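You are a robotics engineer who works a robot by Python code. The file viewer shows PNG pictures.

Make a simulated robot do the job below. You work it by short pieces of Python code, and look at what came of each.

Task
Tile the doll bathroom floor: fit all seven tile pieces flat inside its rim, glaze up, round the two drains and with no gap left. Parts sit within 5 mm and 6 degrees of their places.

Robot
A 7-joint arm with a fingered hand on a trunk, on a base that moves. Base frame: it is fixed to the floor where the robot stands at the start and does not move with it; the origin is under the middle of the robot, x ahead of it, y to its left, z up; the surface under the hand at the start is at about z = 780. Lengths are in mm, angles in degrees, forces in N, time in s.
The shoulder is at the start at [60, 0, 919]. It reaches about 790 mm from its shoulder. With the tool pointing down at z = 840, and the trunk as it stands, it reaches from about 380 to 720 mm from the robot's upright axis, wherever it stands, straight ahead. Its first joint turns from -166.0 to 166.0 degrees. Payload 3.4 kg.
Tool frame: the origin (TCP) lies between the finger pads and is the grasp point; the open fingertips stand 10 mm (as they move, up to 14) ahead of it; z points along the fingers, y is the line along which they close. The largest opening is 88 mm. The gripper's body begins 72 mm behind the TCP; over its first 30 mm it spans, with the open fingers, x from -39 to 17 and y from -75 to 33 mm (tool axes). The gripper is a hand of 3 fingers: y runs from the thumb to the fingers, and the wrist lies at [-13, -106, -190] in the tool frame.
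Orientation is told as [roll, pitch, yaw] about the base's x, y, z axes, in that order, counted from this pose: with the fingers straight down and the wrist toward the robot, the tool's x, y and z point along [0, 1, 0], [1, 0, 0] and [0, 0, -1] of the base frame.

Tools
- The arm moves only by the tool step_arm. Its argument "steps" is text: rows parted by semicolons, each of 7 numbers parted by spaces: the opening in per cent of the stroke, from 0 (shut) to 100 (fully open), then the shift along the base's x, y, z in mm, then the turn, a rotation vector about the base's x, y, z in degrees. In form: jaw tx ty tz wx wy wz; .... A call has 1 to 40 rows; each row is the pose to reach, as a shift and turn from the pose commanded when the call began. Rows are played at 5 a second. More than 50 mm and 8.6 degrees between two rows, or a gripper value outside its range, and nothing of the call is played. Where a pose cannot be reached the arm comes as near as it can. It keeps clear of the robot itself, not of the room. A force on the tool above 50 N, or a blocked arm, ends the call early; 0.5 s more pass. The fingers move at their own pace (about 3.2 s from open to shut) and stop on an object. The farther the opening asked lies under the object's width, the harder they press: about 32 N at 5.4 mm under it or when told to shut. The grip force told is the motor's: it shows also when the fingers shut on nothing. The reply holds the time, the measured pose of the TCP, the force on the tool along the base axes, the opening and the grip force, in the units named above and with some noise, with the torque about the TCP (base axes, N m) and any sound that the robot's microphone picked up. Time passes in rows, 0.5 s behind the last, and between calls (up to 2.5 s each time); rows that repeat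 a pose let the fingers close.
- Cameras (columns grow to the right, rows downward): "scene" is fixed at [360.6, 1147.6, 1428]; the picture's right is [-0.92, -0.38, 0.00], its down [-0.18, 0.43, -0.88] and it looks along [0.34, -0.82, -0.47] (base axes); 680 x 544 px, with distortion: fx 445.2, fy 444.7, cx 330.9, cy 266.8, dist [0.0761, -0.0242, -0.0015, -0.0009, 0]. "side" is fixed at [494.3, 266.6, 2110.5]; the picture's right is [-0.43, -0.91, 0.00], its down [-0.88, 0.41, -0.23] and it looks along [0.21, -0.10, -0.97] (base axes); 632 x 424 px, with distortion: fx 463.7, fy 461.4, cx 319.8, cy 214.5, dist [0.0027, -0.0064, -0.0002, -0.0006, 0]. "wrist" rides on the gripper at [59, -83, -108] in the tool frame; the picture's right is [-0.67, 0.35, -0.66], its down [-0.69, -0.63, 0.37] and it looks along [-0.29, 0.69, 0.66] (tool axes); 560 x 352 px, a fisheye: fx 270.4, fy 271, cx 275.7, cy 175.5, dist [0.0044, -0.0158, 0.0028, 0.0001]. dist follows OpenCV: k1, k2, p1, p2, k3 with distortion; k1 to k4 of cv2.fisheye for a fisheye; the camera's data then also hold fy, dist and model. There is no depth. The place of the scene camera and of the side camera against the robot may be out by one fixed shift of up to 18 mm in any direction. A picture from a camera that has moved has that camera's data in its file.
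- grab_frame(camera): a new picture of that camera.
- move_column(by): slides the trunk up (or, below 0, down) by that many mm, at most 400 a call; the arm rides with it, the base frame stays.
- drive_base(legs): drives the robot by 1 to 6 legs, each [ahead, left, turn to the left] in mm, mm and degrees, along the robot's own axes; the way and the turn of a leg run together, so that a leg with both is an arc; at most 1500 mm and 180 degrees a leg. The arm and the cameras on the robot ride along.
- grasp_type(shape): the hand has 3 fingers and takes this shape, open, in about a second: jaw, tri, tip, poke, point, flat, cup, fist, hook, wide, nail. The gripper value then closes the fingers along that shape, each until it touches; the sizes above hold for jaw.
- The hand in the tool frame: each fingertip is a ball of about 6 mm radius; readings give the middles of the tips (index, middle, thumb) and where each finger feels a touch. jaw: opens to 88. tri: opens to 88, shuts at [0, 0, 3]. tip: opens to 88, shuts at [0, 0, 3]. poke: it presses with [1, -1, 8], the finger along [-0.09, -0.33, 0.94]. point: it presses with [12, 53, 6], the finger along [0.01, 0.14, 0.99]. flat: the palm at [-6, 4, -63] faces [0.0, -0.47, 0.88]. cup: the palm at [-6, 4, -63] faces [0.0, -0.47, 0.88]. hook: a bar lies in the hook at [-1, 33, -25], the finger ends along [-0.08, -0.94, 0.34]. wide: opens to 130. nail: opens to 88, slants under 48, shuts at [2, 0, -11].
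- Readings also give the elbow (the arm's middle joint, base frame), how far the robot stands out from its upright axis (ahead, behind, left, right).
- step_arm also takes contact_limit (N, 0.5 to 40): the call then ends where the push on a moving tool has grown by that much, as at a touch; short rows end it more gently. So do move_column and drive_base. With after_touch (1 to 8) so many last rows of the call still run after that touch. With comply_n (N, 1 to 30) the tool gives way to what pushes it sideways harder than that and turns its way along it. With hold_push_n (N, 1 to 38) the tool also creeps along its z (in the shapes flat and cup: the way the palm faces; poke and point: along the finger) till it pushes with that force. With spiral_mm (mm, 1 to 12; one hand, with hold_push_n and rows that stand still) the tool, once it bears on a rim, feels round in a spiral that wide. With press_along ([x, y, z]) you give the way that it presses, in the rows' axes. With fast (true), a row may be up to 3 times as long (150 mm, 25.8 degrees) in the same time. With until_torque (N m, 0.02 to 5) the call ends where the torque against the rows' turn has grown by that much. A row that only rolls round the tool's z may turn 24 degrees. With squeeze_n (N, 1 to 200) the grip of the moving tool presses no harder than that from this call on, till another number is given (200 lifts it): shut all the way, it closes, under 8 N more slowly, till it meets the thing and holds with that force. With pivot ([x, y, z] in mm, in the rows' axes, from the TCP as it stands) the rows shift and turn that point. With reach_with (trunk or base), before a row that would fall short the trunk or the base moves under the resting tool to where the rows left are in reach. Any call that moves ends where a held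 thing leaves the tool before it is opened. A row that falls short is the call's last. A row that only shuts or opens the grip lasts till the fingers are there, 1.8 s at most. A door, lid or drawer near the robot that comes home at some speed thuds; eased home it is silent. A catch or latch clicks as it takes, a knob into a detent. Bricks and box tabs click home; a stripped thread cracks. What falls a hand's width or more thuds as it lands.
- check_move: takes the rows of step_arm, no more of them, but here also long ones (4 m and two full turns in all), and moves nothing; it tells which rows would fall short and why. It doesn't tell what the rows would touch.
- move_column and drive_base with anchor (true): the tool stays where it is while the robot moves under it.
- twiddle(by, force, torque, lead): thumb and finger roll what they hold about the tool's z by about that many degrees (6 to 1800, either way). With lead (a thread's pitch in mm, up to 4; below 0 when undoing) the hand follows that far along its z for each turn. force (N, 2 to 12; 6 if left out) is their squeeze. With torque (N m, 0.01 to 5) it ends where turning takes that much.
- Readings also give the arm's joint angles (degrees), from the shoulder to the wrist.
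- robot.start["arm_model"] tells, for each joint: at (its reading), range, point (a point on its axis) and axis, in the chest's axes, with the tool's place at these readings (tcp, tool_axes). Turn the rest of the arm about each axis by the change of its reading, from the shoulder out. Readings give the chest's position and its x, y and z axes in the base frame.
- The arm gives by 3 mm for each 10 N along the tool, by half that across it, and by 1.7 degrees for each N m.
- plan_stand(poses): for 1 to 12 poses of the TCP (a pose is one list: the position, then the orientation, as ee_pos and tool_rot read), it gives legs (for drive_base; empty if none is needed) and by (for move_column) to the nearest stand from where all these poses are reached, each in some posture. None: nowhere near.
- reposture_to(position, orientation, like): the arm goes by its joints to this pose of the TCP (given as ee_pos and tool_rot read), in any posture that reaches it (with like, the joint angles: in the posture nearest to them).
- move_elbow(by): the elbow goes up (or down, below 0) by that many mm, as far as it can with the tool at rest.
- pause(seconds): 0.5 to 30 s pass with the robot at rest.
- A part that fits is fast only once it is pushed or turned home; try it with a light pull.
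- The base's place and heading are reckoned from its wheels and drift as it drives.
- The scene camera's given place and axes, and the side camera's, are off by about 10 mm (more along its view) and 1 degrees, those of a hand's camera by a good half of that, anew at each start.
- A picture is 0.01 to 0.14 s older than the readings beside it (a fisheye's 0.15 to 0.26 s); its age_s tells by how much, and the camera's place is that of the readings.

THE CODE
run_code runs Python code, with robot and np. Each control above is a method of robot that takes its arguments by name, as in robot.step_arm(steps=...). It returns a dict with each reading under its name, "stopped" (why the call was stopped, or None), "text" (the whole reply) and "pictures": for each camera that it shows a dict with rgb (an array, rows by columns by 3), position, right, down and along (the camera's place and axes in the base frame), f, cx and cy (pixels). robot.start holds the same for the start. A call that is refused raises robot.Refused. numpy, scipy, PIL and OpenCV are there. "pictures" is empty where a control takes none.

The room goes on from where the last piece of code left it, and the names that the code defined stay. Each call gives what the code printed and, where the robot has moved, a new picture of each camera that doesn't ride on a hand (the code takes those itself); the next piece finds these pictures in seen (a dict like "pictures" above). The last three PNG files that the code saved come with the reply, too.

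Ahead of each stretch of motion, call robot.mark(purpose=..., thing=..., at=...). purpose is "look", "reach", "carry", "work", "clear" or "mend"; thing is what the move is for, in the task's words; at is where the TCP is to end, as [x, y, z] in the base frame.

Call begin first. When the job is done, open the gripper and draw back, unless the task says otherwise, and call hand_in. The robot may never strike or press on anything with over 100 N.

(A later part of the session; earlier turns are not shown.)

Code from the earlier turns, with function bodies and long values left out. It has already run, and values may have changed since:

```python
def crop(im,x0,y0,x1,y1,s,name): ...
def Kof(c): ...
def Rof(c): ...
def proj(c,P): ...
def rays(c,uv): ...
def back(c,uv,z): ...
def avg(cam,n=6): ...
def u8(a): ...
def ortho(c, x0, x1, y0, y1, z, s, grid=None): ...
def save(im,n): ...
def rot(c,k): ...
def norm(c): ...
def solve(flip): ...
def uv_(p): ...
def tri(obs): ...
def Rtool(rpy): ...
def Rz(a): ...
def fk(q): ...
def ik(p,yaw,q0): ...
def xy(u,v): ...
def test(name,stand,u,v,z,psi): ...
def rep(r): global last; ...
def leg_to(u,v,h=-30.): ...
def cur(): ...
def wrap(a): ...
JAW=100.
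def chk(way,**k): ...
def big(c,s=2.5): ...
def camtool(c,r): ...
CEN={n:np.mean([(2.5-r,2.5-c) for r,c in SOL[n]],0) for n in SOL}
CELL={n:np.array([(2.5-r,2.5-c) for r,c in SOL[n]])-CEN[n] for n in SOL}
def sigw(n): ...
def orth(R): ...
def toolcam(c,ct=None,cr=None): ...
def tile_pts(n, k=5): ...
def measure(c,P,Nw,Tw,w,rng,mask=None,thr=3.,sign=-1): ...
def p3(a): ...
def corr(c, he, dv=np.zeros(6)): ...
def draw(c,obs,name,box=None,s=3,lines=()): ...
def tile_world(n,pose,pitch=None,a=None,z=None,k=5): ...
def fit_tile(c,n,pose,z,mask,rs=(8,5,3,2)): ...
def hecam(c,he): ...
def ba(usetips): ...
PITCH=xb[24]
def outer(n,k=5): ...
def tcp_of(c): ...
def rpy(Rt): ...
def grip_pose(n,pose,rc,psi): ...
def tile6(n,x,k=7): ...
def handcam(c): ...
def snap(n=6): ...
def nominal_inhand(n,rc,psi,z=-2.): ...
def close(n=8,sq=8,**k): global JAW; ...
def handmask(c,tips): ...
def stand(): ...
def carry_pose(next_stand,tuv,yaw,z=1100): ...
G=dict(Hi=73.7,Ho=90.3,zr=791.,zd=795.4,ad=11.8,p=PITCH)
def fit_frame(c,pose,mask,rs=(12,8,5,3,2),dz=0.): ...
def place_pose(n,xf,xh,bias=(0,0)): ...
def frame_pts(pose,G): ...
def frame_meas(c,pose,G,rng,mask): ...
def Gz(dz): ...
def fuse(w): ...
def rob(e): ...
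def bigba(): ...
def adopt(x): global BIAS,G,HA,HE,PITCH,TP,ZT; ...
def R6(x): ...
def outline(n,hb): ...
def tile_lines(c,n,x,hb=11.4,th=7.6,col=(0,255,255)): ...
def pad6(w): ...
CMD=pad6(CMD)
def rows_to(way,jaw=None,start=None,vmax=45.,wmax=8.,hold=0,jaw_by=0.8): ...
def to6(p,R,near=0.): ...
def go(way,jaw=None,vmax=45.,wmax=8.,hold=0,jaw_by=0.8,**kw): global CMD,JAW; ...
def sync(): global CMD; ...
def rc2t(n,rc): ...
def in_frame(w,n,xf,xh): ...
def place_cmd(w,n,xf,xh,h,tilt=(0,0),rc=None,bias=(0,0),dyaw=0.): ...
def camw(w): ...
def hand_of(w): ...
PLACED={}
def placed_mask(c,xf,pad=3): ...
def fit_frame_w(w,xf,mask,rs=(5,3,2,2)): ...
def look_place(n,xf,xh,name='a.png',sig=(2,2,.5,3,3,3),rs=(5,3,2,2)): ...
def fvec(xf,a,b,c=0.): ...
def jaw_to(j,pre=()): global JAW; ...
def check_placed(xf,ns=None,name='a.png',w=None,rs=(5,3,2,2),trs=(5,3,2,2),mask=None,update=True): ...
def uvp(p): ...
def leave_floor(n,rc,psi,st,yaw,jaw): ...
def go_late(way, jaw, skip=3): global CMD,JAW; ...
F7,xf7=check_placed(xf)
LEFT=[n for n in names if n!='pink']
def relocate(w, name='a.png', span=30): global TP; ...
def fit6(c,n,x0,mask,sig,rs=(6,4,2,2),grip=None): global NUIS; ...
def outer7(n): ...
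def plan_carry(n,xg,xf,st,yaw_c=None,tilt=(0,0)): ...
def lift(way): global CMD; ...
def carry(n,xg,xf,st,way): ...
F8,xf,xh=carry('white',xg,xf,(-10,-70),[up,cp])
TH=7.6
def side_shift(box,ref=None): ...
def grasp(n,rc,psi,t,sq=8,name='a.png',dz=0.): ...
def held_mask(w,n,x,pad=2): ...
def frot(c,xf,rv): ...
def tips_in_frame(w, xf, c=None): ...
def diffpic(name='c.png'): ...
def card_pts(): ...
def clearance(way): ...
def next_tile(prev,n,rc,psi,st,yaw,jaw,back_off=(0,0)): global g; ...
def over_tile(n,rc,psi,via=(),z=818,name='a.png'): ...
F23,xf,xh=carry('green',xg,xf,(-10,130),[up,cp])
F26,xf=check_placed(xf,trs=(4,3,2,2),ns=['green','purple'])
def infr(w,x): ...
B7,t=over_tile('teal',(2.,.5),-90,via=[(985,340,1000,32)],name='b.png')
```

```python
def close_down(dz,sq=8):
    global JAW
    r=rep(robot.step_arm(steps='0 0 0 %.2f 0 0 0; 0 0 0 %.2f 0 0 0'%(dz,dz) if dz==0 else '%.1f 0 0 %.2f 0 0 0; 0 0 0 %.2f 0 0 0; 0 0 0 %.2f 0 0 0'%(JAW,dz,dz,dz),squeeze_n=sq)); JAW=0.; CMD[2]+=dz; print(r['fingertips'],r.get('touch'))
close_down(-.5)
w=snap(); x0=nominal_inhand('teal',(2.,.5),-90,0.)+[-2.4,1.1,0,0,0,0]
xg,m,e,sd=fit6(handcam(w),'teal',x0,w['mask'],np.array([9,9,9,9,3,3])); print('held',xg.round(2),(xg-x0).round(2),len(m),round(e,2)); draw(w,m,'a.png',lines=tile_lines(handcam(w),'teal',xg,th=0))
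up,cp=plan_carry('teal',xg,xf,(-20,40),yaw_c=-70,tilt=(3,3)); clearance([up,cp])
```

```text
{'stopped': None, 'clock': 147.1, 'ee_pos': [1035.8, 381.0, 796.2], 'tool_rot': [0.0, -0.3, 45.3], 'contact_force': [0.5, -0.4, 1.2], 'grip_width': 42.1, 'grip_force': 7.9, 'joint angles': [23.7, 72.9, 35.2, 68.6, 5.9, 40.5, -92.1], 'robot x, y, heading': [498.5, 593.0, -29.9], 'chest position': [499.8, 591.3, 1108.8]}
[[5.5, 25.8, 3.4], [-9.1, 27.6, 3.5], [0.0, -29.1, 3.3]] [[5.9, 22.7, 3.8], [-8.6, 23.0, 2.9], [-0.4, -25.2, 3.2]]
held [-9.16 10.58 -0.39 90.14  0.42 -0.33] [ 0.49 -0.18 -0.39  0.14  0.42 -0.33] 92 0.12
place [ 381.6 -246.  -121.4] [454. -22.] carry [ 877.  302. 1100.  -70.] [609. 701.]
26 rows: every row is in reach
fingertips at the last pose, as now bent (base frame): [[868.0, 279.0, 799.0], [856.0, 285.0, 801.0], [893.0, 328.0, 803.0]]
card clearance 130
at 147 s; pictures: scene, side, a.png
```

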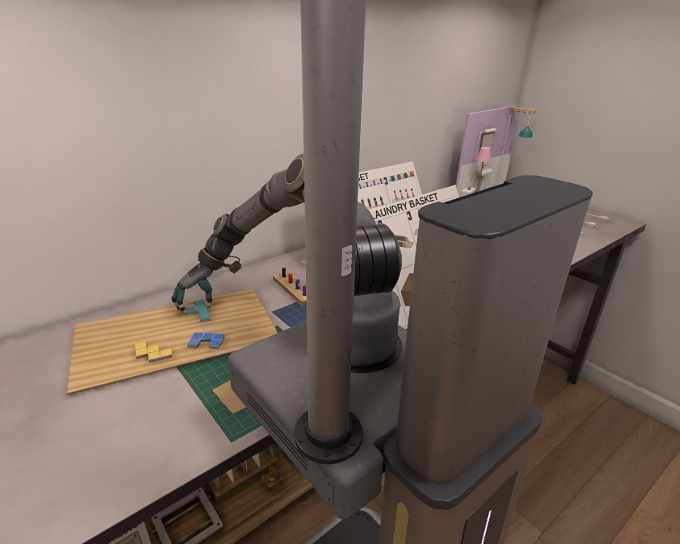

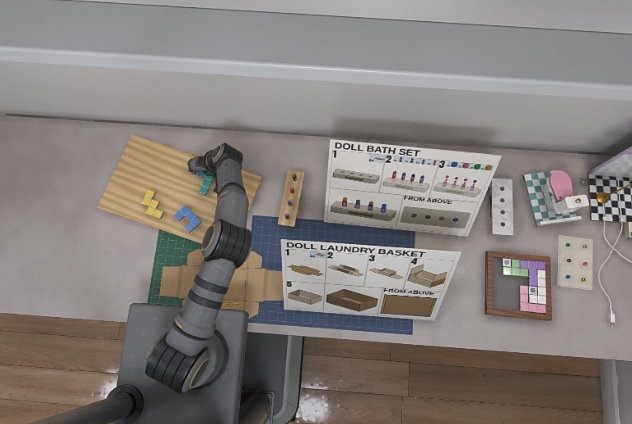

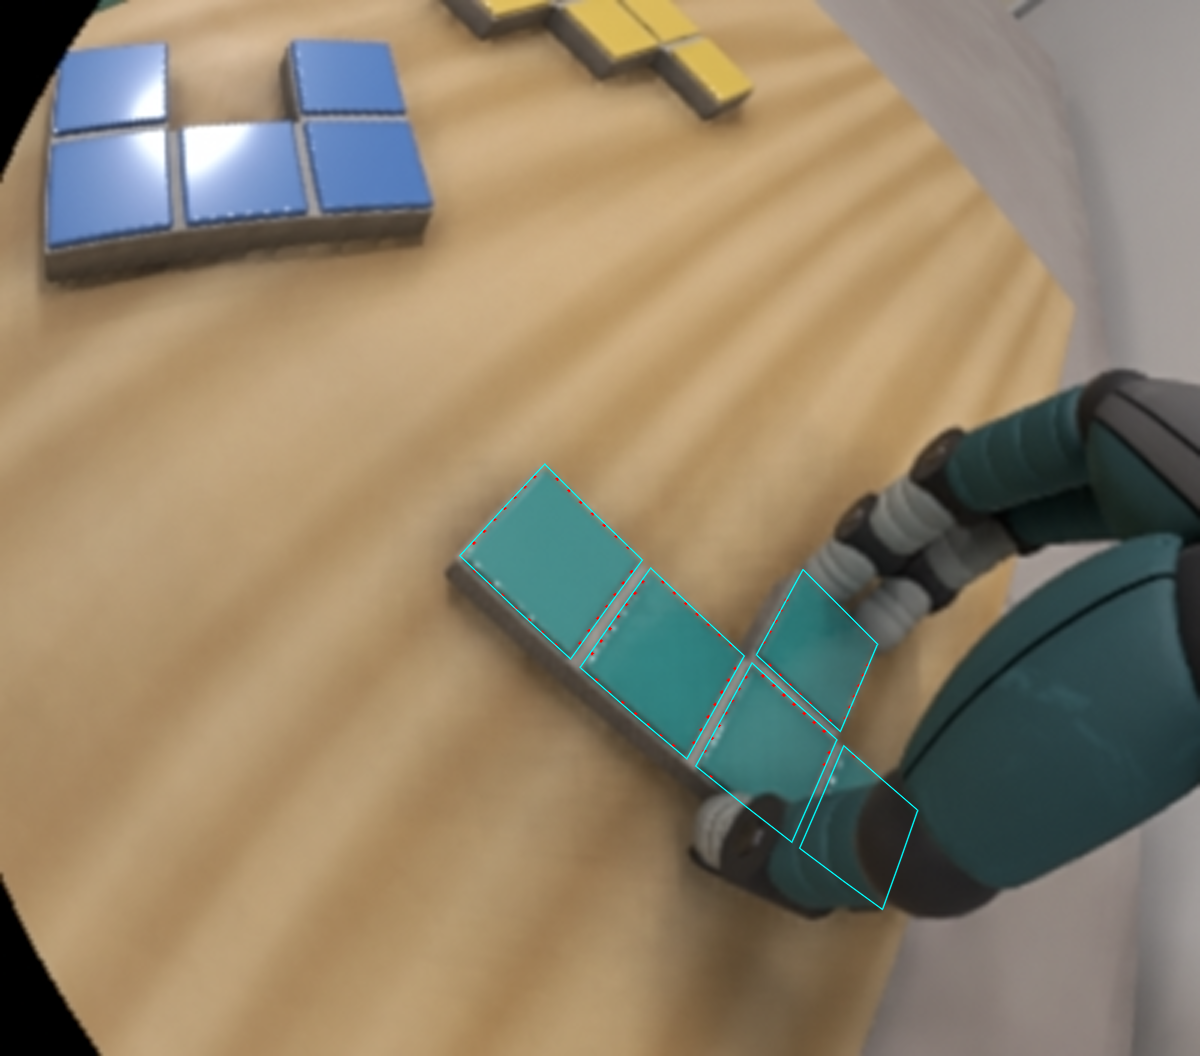

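```python
robot.mark(purpose='carry',thing='teal tile piece',at=[382,-246,808])
F27,xf,xh=carry('teal',xg,xf+[2,-1,0,0],(-20,40),[up,cp])
kw=dict(tilt=(1.5,3),rc=(-.48,0))
t=place_cmd(F27,'teal',xf,xh,12.,bias=(-2.5,.6),**kw); print(t); clearance([t+[0,0,12,0,0,0],t]); chk([t+[0,0,12,0,0,0],t])
```

```text
{'stopped': None, 'clock': 152.2, 'ee_pos': [877.7, 304.8, 1098.5], 'tool_rot': [-0.5, -0.2, -70.1], 'contact_force': [-0.3, -0.5, -0.1], 'grip_width': 41.0, 'grip_force': 7.5, 'joint angles': [28.5, -3.1, 27.5, 114.3, -32.4, 43.3, 58.4], 'robot x, y, heading': [498.5, 593.1, -29.9], 'chest position': [499.3, 591.7, 1108.8]}
held [-9.73 10.21 -0.68 90.55  0.71 -0.96] 91 0.07
{'stopped': None, 'clock': 156.2, 'ee_pos': [383.6, -249.6, 1098.3], 'tool_rot': [-0.5, -0.3, -69.7], 'contact_force': [-0.6, 0.5, 0.3], 'grip_width': 41.1, 'grip_force': 7.7, 'joint angles': [28.5, -3.1, 27.5, 114.3, -32.4, 43.3, 58.4], 'robot x, y, heading': [4.5, 38.5, -29.5], 'chest position': [3.8, 36.2, 1108.8]}
in hand [-9.79  9.76 -0.81 91.22  0.48 -1.13] 91 0.1 [[5.5, 25.8, 3.4], [-8.4, 26.2, 2.9], [-1.4, -28.8, 1.6]]
frame [ 346.17 -282.47  -31.36   -0.5 ] 132 0.12 [0.   0.   0.   0.02 0.01 0.  ]
tile in frame: yaw,tilts [52.83 -0.86 -1.03]
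   (3, 0) [  1.45 -22.74 294.63]
   (2, 0) [ -8.11  -3.5  294.6 ]
   (1, 0) [-17.67  15.74 294.57]
   (0, 0) [-27.22  34.98 294.54]
   (2, 1) [ 11.12   6.06 295.16]
[ 378.12888262 -248.30923287  818.12433104 -122.56639099    3.95033395    1.02585498]
card clearance 35
10 rows: every row is in reach
fingertips at the last pose, as now bent (base frame): [[367.0, -273.0, 814.0], [355.0, -266.0, 815.0], [393.0, -224.0, 818.0]]
at 156 s; pictures: scene, side, a.png
```

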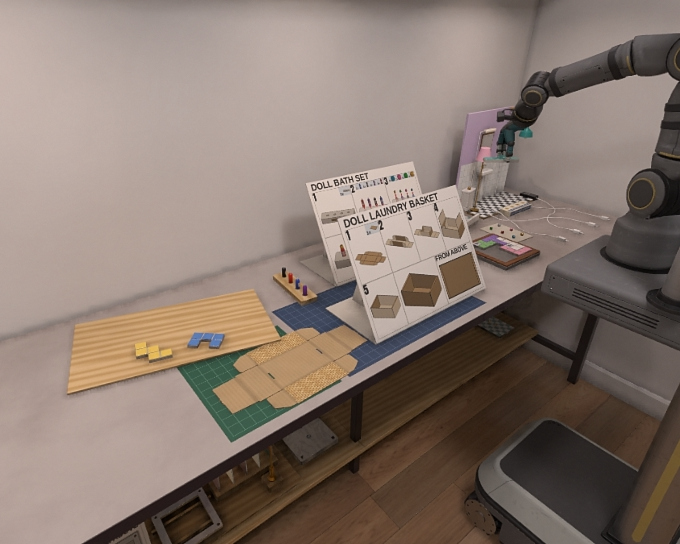

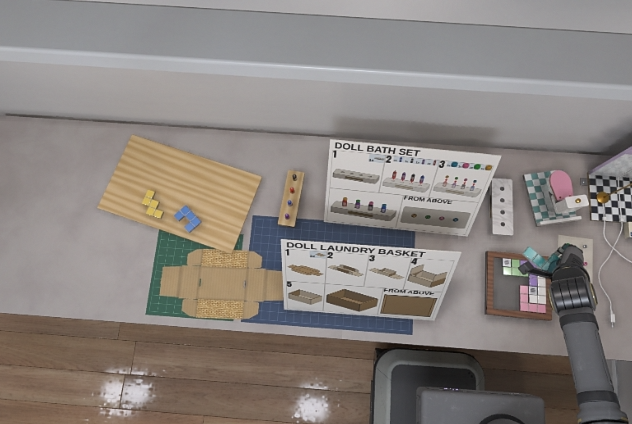

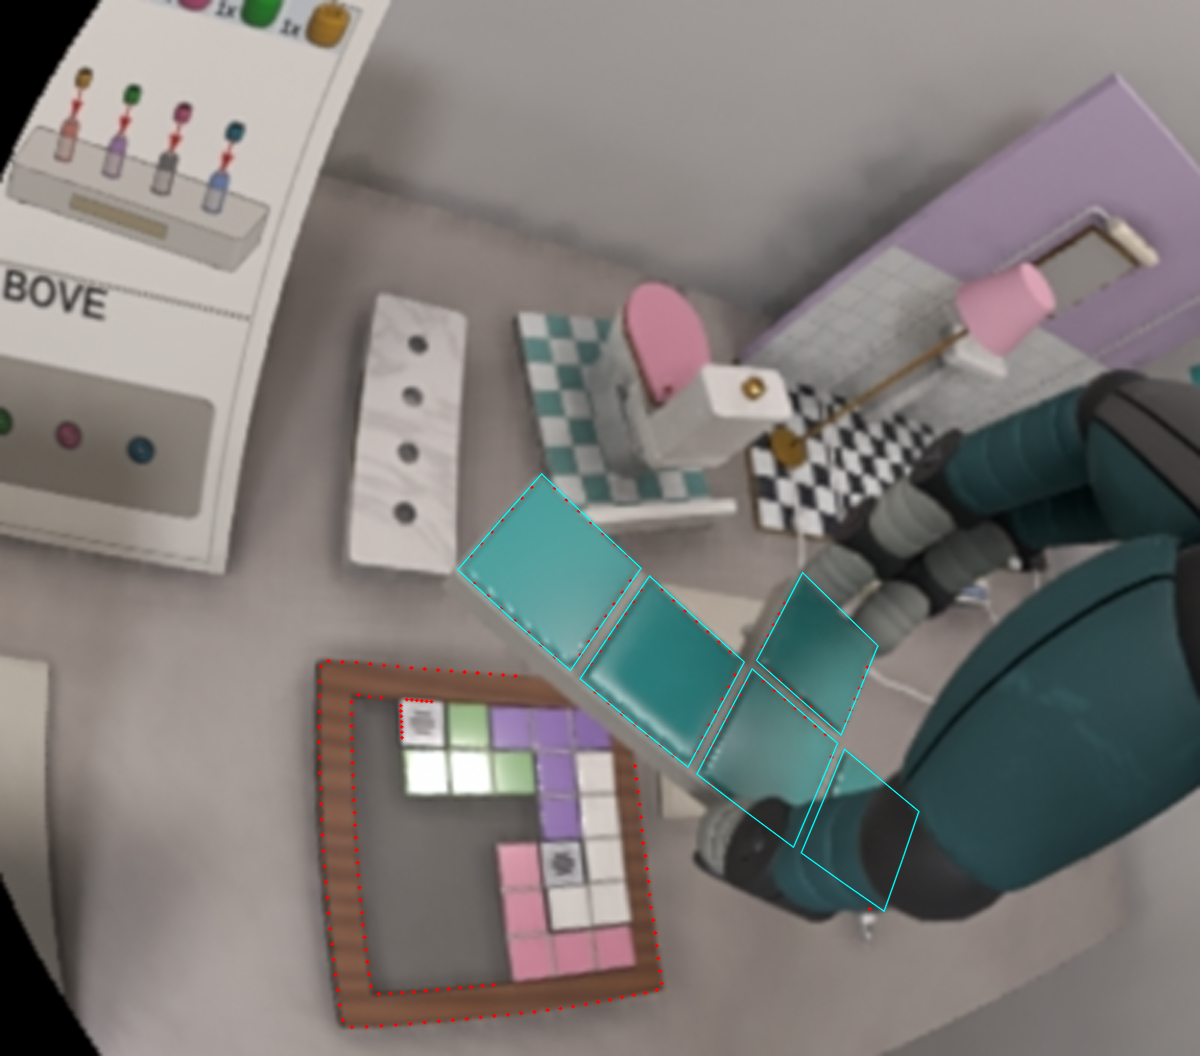

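```python
go([t+[0,0,12,0,0,0],t],hold=2,vmax=36)
F28,xf,xh=look_place('teal',xf,xh,sig=(2,2,.7,3,3,3))
crop(u8(F28['rgb']),120,120,320,310,6,'b.png')
```

```text
{'stopped': None, 'clock': 159.0, 'ee_pos': [377.7, -247.7, 818.4], 'tool_rot': [-3.3, 2.7, -122.5], 'contact_force': [-0.4, 0.4, -0.6], 'grip_width': 41.1, 'grip_force': 8.5, 'joint angles': [10.2, 49.8, 18.0, 99.6, -59.5, 58.9, 139.0], 'robot x, y, heading': [4.6, 38.6, -29.5], 'chest position': [3.8, 35.7, 1108.5]}
cmd [ 378.13 -248.31  818.12 -122.57    3.95    1.03] touch [[5.2, 22.1, 3.6], [-8.7, 21.8, 3.0], [0.5, -25.6, 3.4]]
in hand [-9.65 10.49 -0.56 90.13  0.59 -1.22] 91 0.11 [[5.5, 25.8, 3.4], [-8.4, 26.2, 2.9], [0.5, -29.1, 2.2]]
frame [ 345.19 -283.05  -31.34   -0.06] 95 0.2 [0.   0.   0.   0.01 0.03 0.  ]
tile in frame: yaw,tilts [-0.93  1.53  2.81]
   (3, 0) [-1.05  2.47 16.11]
   (2, 0) [-1.08  2.09 14.91]
   (1, 0) [-1.12  1.72 13.72]
   (0, 0) [-1.15  1.34 12.53]
   (2, 1) [-1.49  2.1  14.29]
at 159 s; pictures: scene, side, a.png, b.png
```

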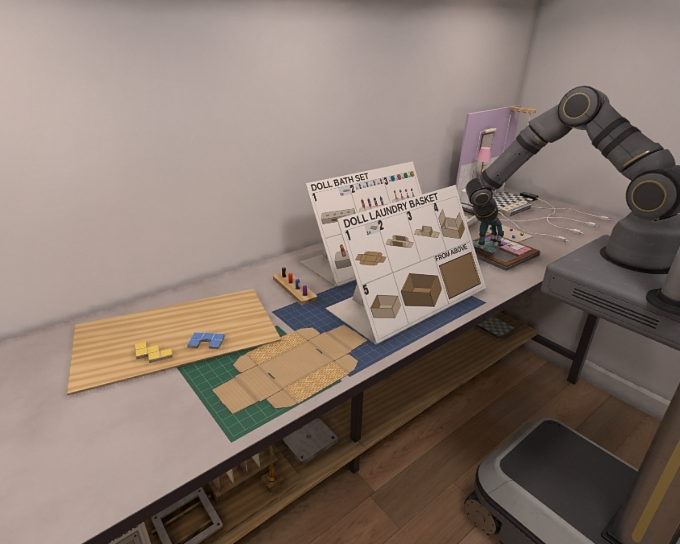

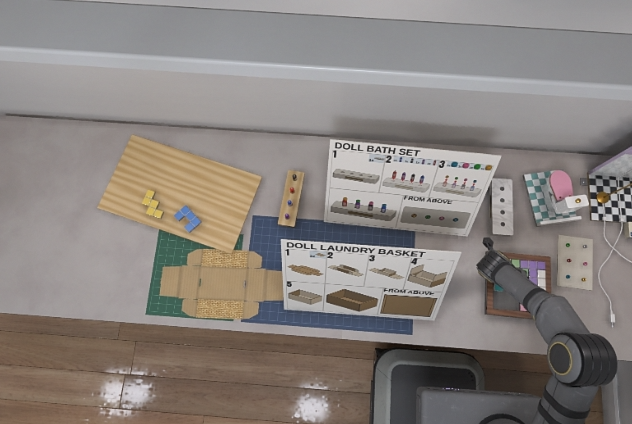

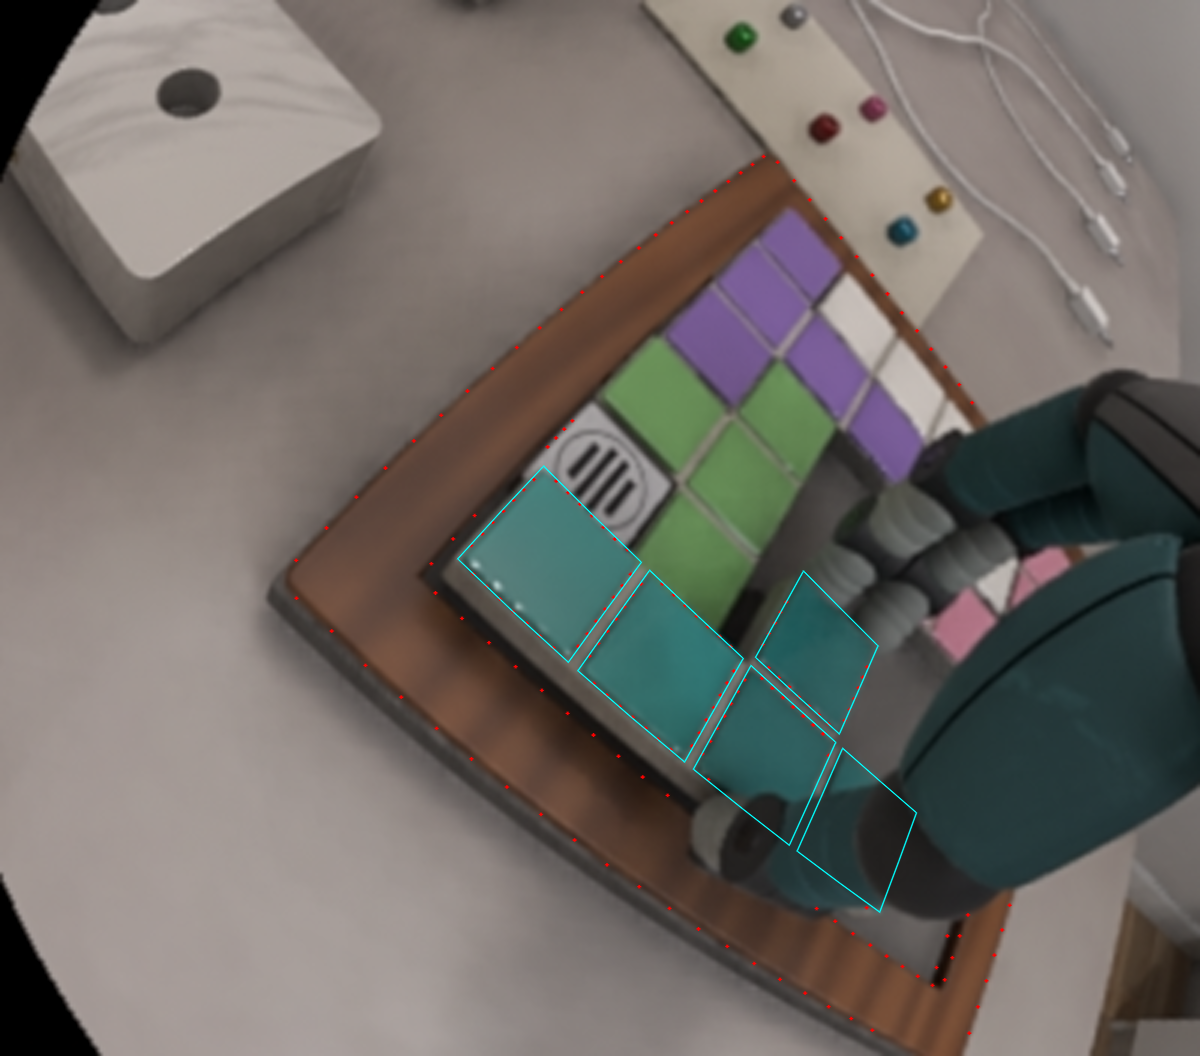

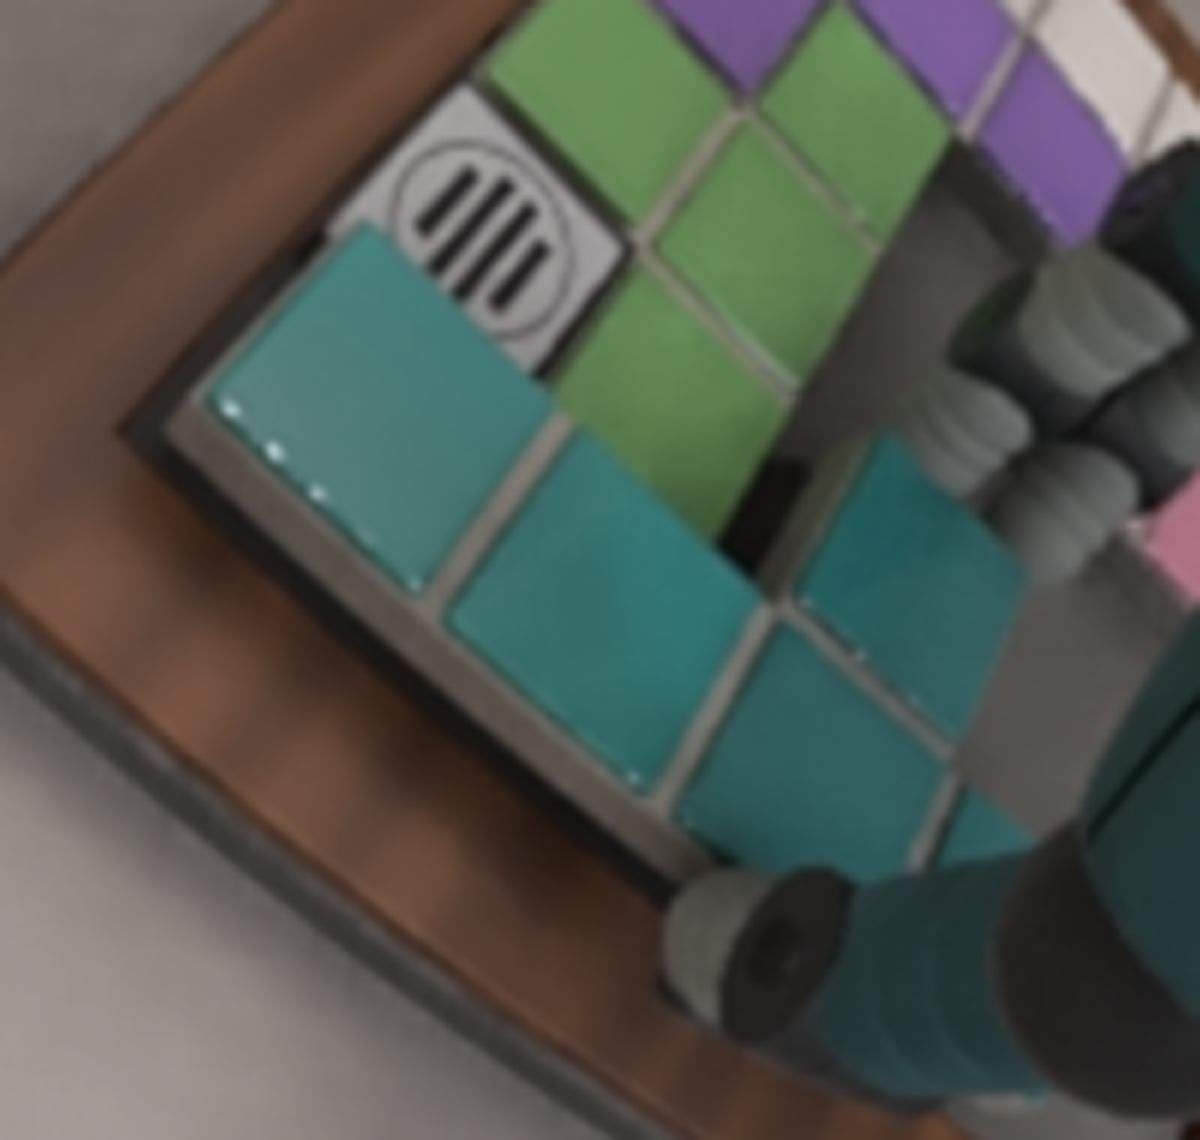

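```python
a=place_cmd(F28,'teal',xf,xh,7.,bias=(-1,.6),dyaw=.3,**kw); b=place_cmd(F28,'teal',xf,xh,4.6,bias=(-.8,-.3),dyaw=.3,**kw)
go([a,b],vmax=2,hold=2)
F29,xf,xh=look_place('teal',xf,xh,sig=(2,2,.7,3,3,3),rs=(3,2,2))
crop(u8(F29['rgb']),120,120,320,310,6,'b.png')
```

```text
{'stopped': None, 'clock': 161.4, 'ee_pos': [376.8, -250.8, 812.8], 'tool_rot': [-3.5, 2.5, -121.8], 'contact_force': [-0.6, 0.4, -0.6], 'grip_width': 41.1, 'grip_force': 7.9, 'joint angles': [10.1, 50.5, 17.3, 99.7, -60.6, 57.7, 138.9], 'robot x, y, heading': [4.6, 38.6, -29.5], 'chest position': [3.9, 35.7, 1108.5]}
cmd [ 377.29 -251.03  810.93 -121.34    4.04    1.23] touch [[4.4, 22.0, 4.2], [-10.3, 22.0, 3.4], [-0.6, -24.9, 2.6]]
in hand [-9.75 10.24 -0.65 90.45  0.44 -1.15] 91 0.08 [[5.5, 25.8, 3.4], [-8.4, 26.2, 2.9], [-0.3, -29.6, 2.6]]
frame [ 344.75 -282.96  -31.47    1.58] 96 0.19 [0.   0.   0.   0.05 0.   0.  ]
tile in frame: yaw,tilts [0.34 1.44 3.05]
   (3, 0) [-1.09 -1.54  8.92]
   (2, 0) [-1.13 -1.38  7.64]
   (1, 0) [-1.16 -1.22  6.36]
   (0, 0) [-1.19 -1.06  5.08]
   (2, 1) [-1.   -1.37  7.03]
at 161 s; pictures: scene, side, a.png, b.png
```

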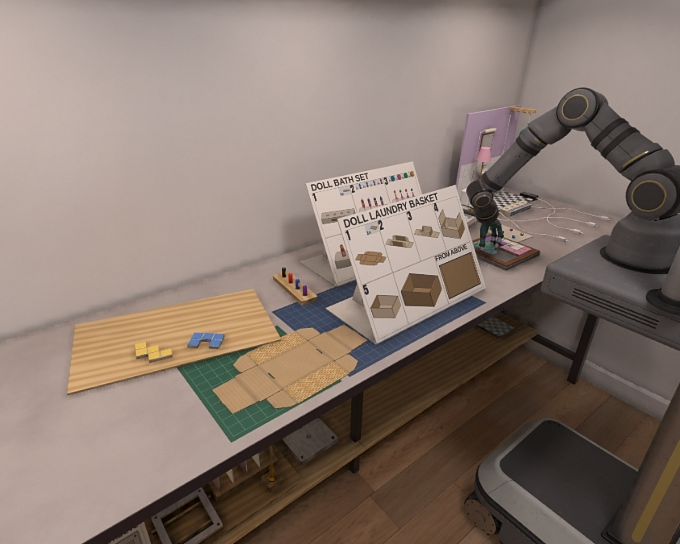

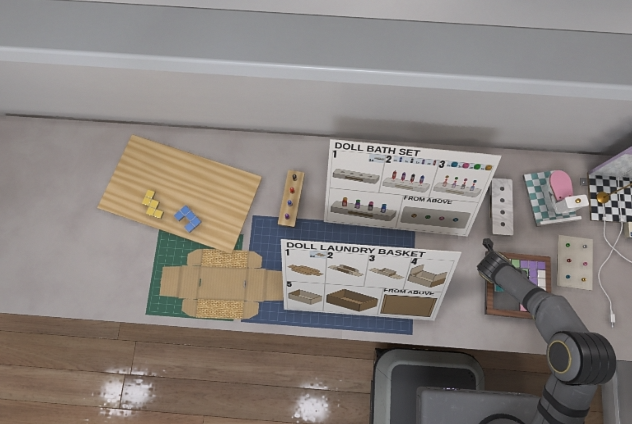

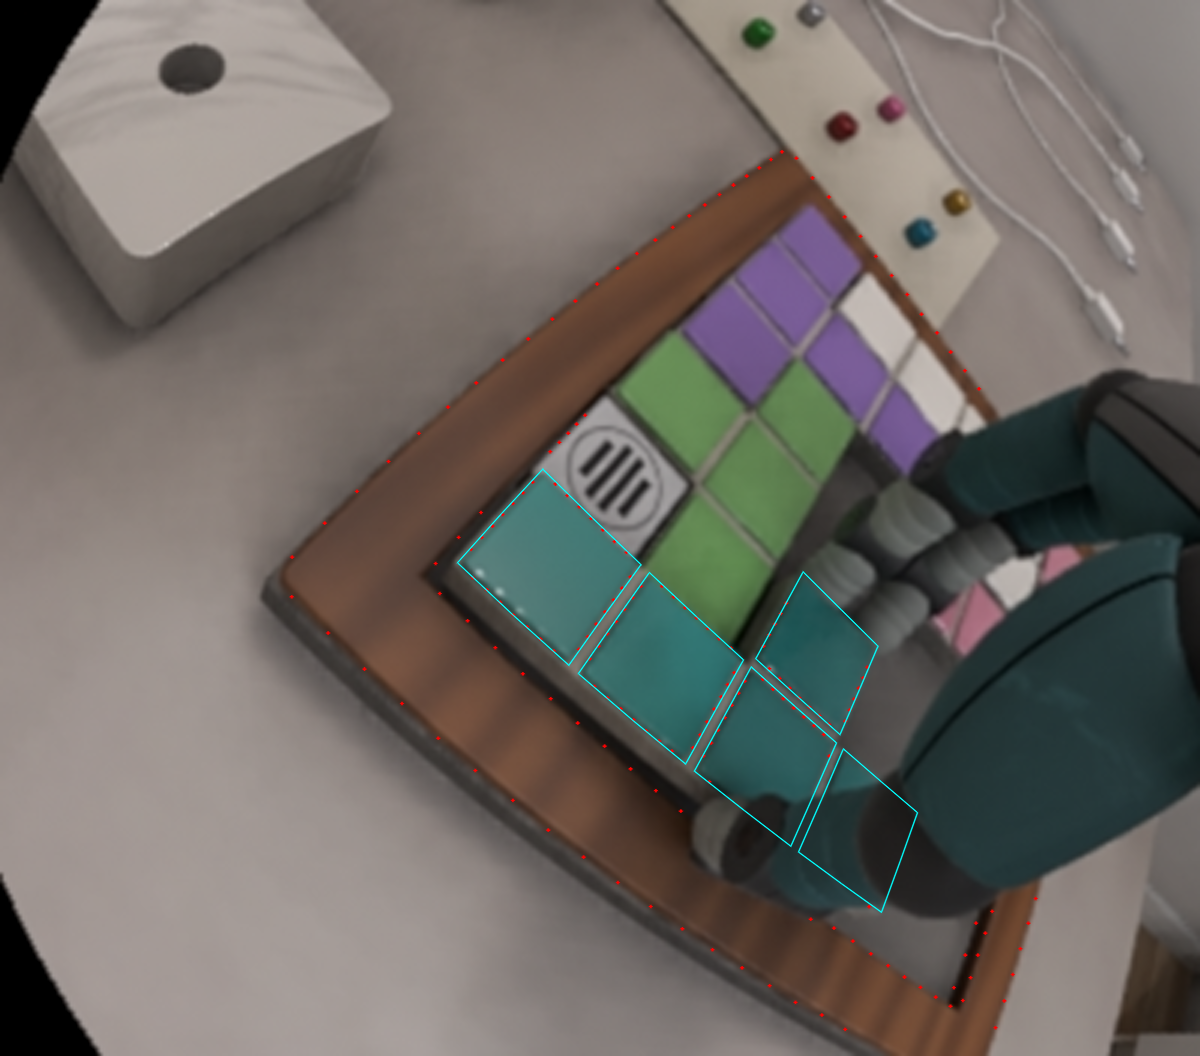

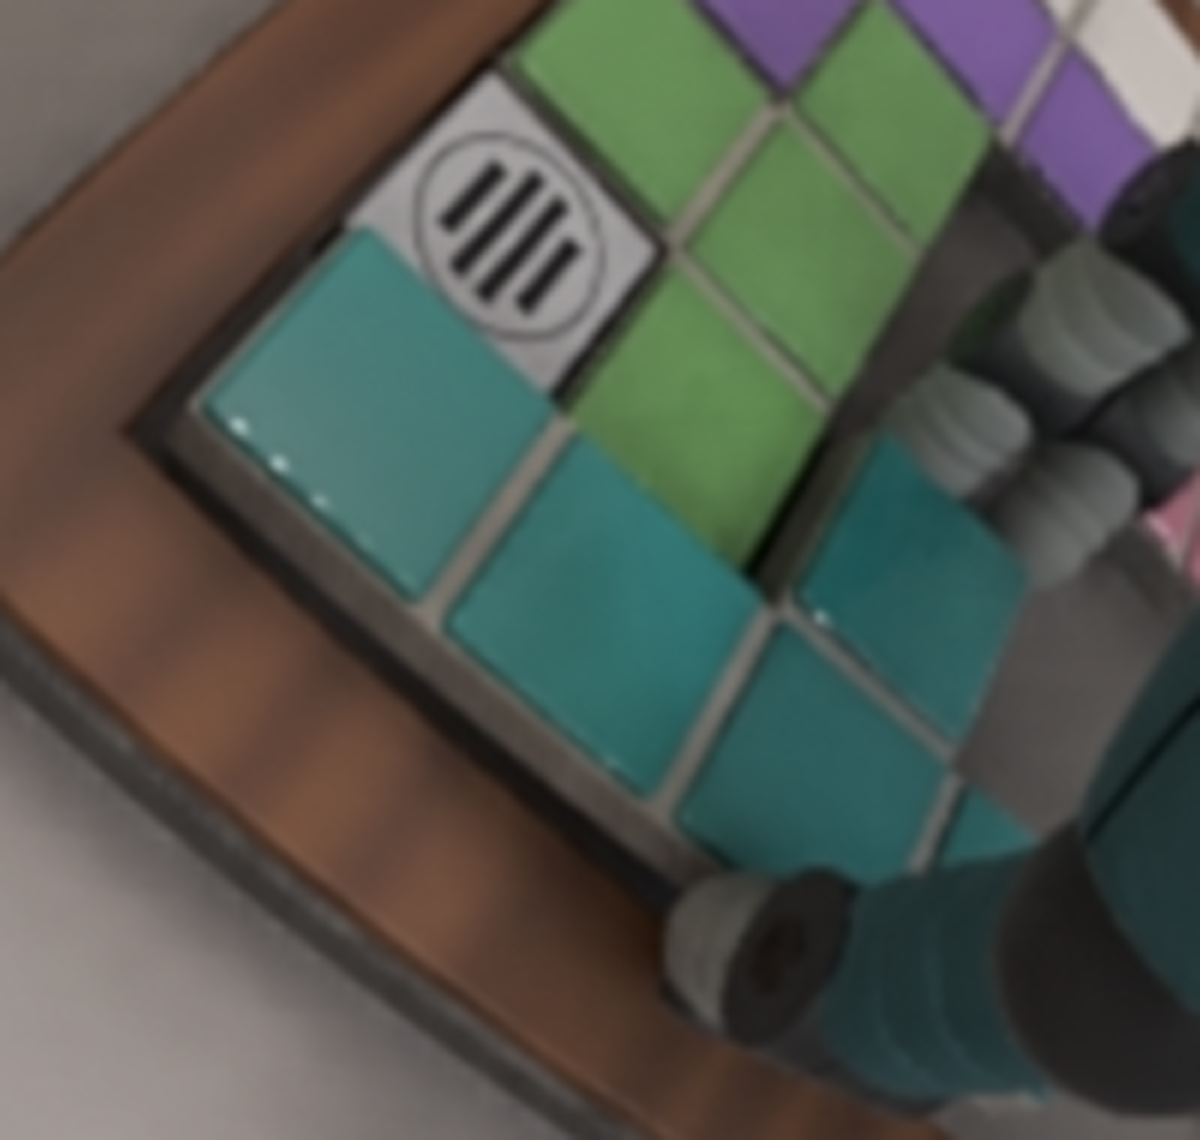

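```python
go([CMD+fvec(xf,.3,.5,-2.),CMD+fvec(xf,1.4,1.0,-3.2)],vmax=1.6,hold=1)
F30,xf,xh=look_place('teal',xf,xh,sig=(2,2,.7,3,3,3),rs=(3,2,2))
p,Rh=hand_of(F30); Rf=Rz(xf[2]); q=[Rf.T@(p+Rh@(xh[:3]+R6(xh)@np.r_[cc*PITCH,-TH])-[xf[0],xf[1],G['zf']+xf[3]])-np.r_[(cc+CEN['teal'])*PITCH,0] for cc in CELL['teal']]; q=np.array(q)
if q[:,1].max()<.4 and q[:,2].min()<3.2:
    robot.mark(purpose='clear',thing='teal tile piece',at=[379,-251,843])
    jaw_to(62,pre=(49,54))
    PLACED['teal']=np.zeros(3)
    F31,xf=check_placed(xf,trs=(4,3,2,2),ns=['teal','green']); print(tips_in_frame(F31,xf))
    crop(u8(F31['rgb']),120,120,320,320,6,'b.png')
```

```text
{'stopped': None, 'clock': 162.6, 'ee_pos': [378.0, -250.9, 809.9], 'tool_rot': [-3.5, 2.5, -121.8], 'contact_force': [-0.4, 0.1, -0.3], 'grip_width': 41.1, 'grip_force': 7.9, 'joint angles': [9.9, 51.2, 17.1, 99.1, -60.7, 57.6, 139.1], 'robot x, y, heading': [4.6, 38.6, -29.5], 'chest position': [2.7, 36.3, 1108.5]}
cmd [ 379.01 -250.91  807.73 -121.34    4.04    1.23] touch [[5.5, 22.0, 3.8], [-9.5, 22.0, 3.5], [-0.4, -25.1, 3.3]]
in hand [-9.82 10.08 -0.65 90.63  0.3  -1.06] 91 0.09 [[5.5, 25.8, 3.4], [-8.4, 26.2, 2.9], [-0.3, -29.6, 2.6]]
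frame [ 345.32 -282.63  -31.49    1.13] 91 0.15 [ 0.    0.    0.    0.07 -0.02  0.  ]
tile in frame: yaw,tilts [0.49 1.53 3.17]
   (3, 0) [-0.81 -1.75  6.43]
   (2, 0) [-0.84 -1.53  5.1 ]
   (1, 0) [-0.88 -1.3   3.77]
   (0, 0) [-0.92 -1.08  2.44]
   (2, 1) [-0.65 -1.52  4.45]
{'stopped': None, 'clock': 163.8, 'ee_pos': [378.2, -250.7, 809.8], 'tool_rot': [-3.5, 2.5, -121.8], 'contact_force': [0.7, -0.4, 0.2], 'grip_width': 55.6, 'grip_force': 0.1, 'joint angles': [9.9, 51.2, 17.1, 99.1, -60.7, 57.6, 139.1], 'robot x, y, heading': [4.6, 38.6, -29.5], 'chest position': [2.6, 36.4, 1108.5]}
[[4.1, 32.8, 3.5], [-9.6, 32.5, 3.9], [-0.9, -34.4, 2.7]] None
frame [ 345.32 -282.74  -31.52    1.36] 83 0.15
   teal free [-1.12 -1.25  7.15] yaw 1.13 tilt [-0.67 -0.4 ] 107 0.13
   teal flat [-1.12 -1.24  7.3 ] yaw 1.01 tilt [-0. -0.] 107 0.15
   green free [ 0.09 -2.34  7.28] yaw 1.54 tilt [-0.75  0.31] 112 0.16
   green flat [ 0.12 -1.88  7.3 ] yaw 1.28 tilt [-0.  0.] 112 0.26
[[15.9 12.8  8.9]
 [ 2.2 13.1  9.4]
 [11.2 79.9 13.1]]
at 164 s; pictures: scene, side, a.png, b.png
```

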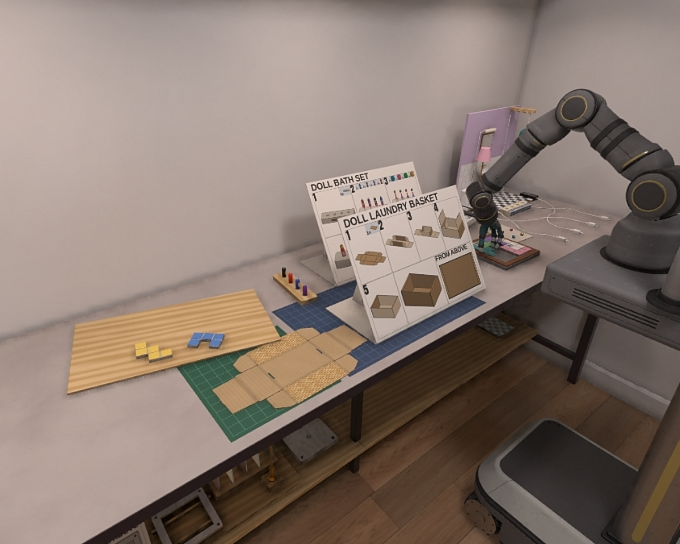

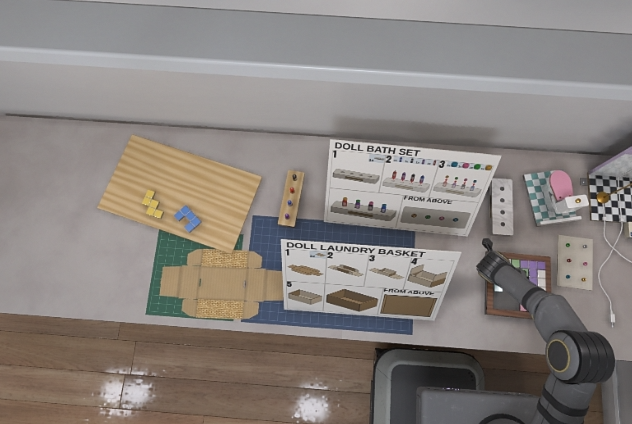

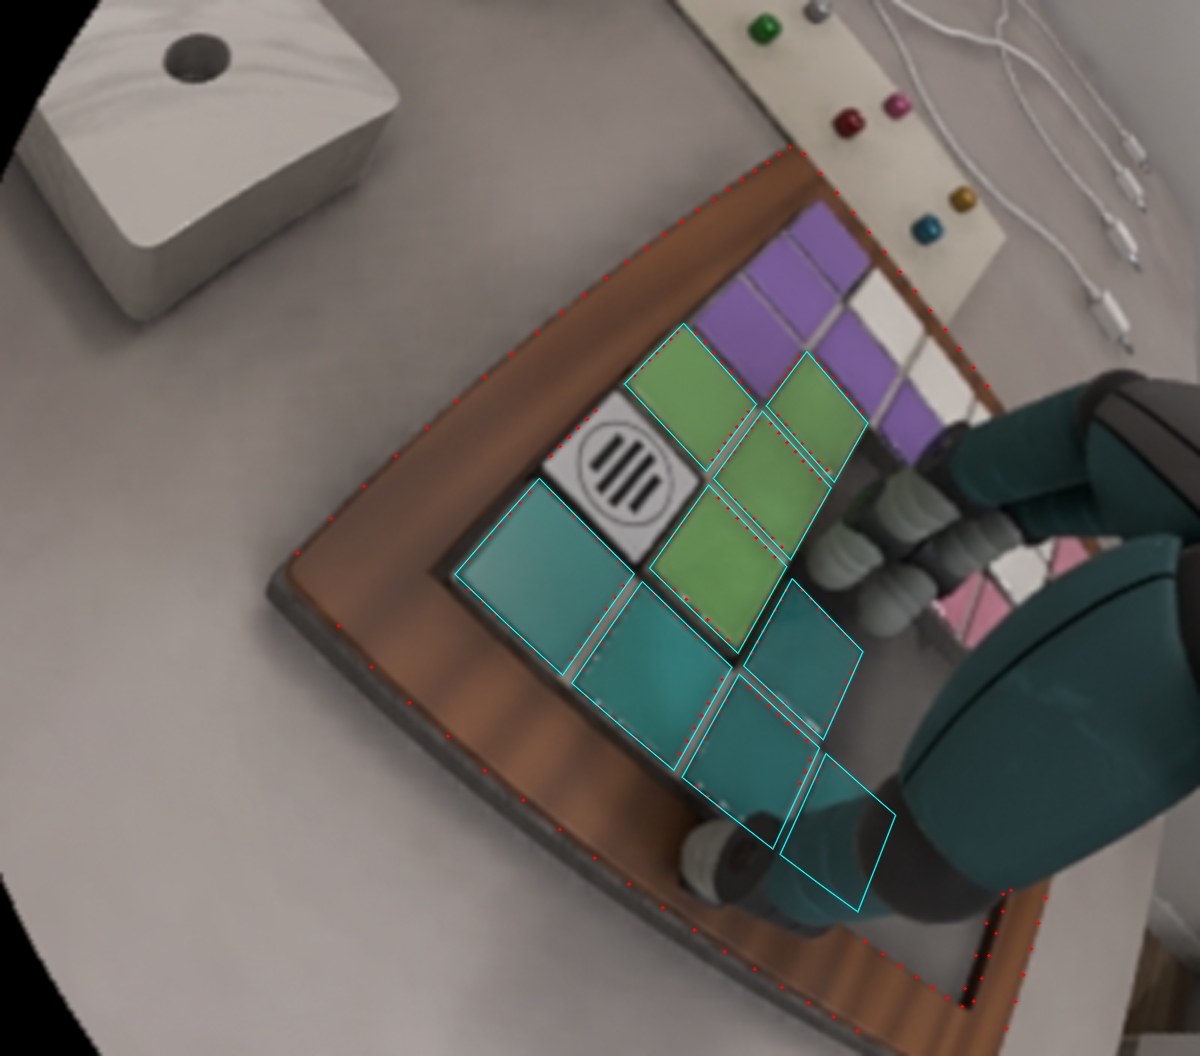

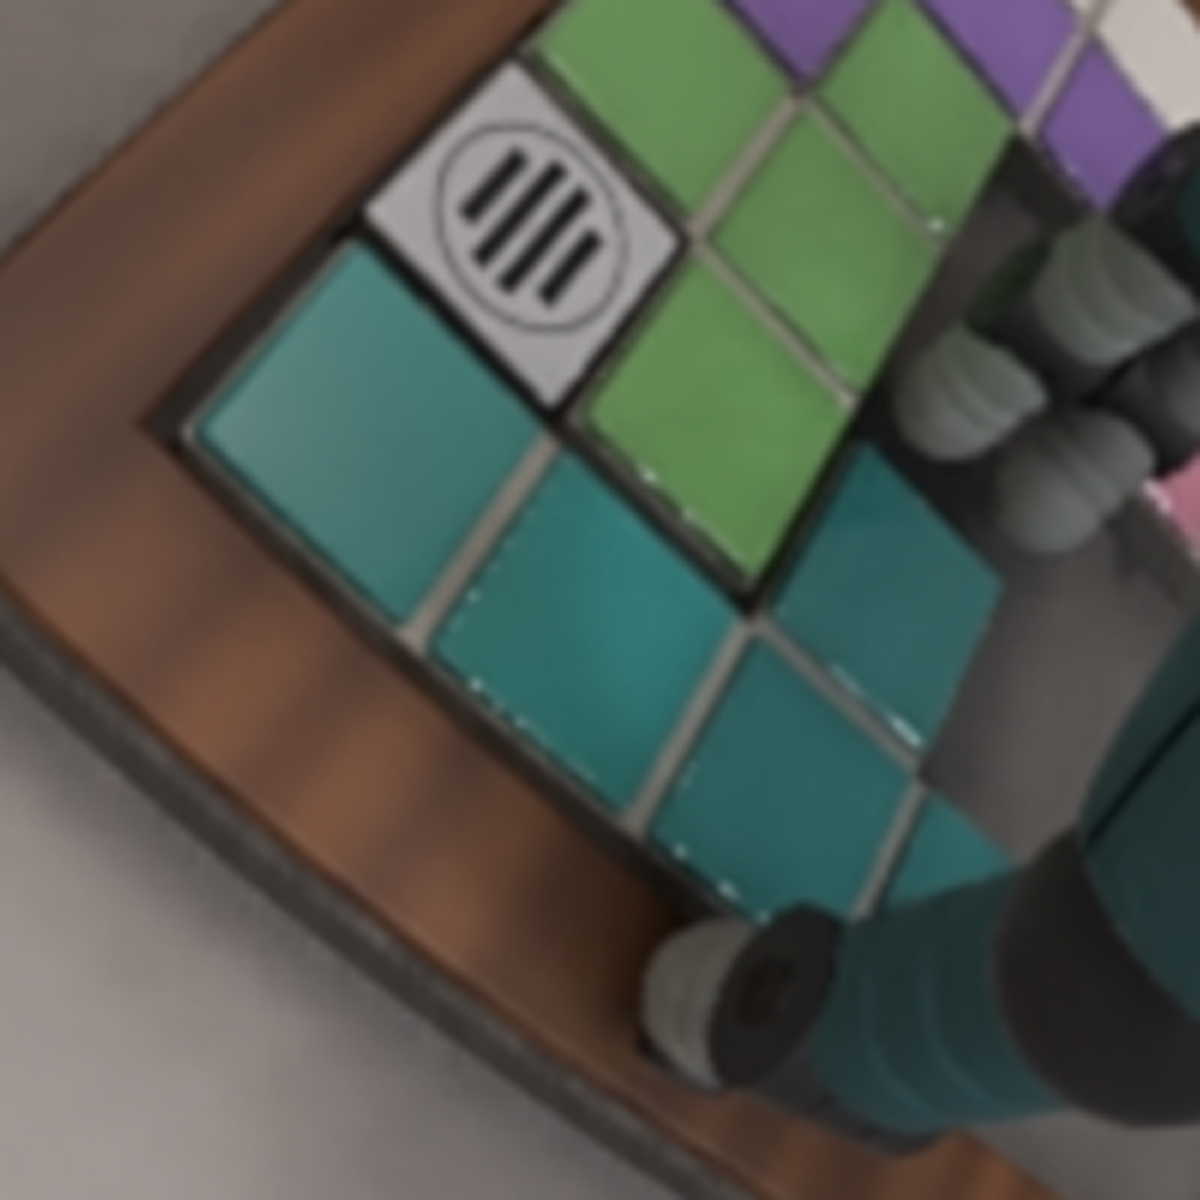

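```python
b=CMD+fvec(xf,1.8,8.3,-1.2)
robot.mark(purpose='work',thing='teal tile piece',at=b[:3].round().tolist())
go([CMD+fvec(xf,-1.2,5.,-1.),b],vmax=2.5,hold=1)
F32,xf=check_placed(xf,trs=(4,3,2,2),ns=['teal','green']); print(tips_in_frame(F32,xf))
crop(u8(F32['rgb']),120,120,320,320,6,'b.png')
```

```text
{'stopped': None, 'clock': 165.4, 'ee_pos': [384.0, -245.6, 806.8], 'tool_rot': [-3.5, 2.5, -121.8], 'contact_force': [-2.1, -1.8, 0.6], 'grip_width': 56.6, 'grip_force': 0.0, 'joint angles': [8.8, 52.0, 17.3, 98.1, -60.2, 58.3, 139.5], 'robot x, y, heading': [4.6, 38.6, -29.5], 'chest position': [2.5, 36.3, 1108.5]}
cmd [ 384.88 -244.78  806.53 -121.34    4.04    1.23] touch [[4.8, 27.8, 4.5], [-10.0, 29.3, 4.1], None]
frame [ 346.7  -284.2   -31.57    0.6 ] 80 0.11
   teal free [-0.72  0.66  7.41] yaw 0.23 tilt [-0.97 -0.49] 105 0.12
   teal flat [-0.8   0.62  7.3 ] yaw -0.09 tilt [-0. -0.] 105 0.16
   green free [ 0.13 -1.34  7.47] yaw 1.51 tilt [-0.74  0.42] 111 0.16
   green flat [ 0.1  -1.06  7.3 ] yaw 1.26 tilt [-0.  0.] 110 0.23
[[16.9 20.   6.2]
 [ 2.4 20.3  7.6]
 [12.6 88.4 10.7]]
at 165 s; pictures: scene, side, a.png, b.png
```

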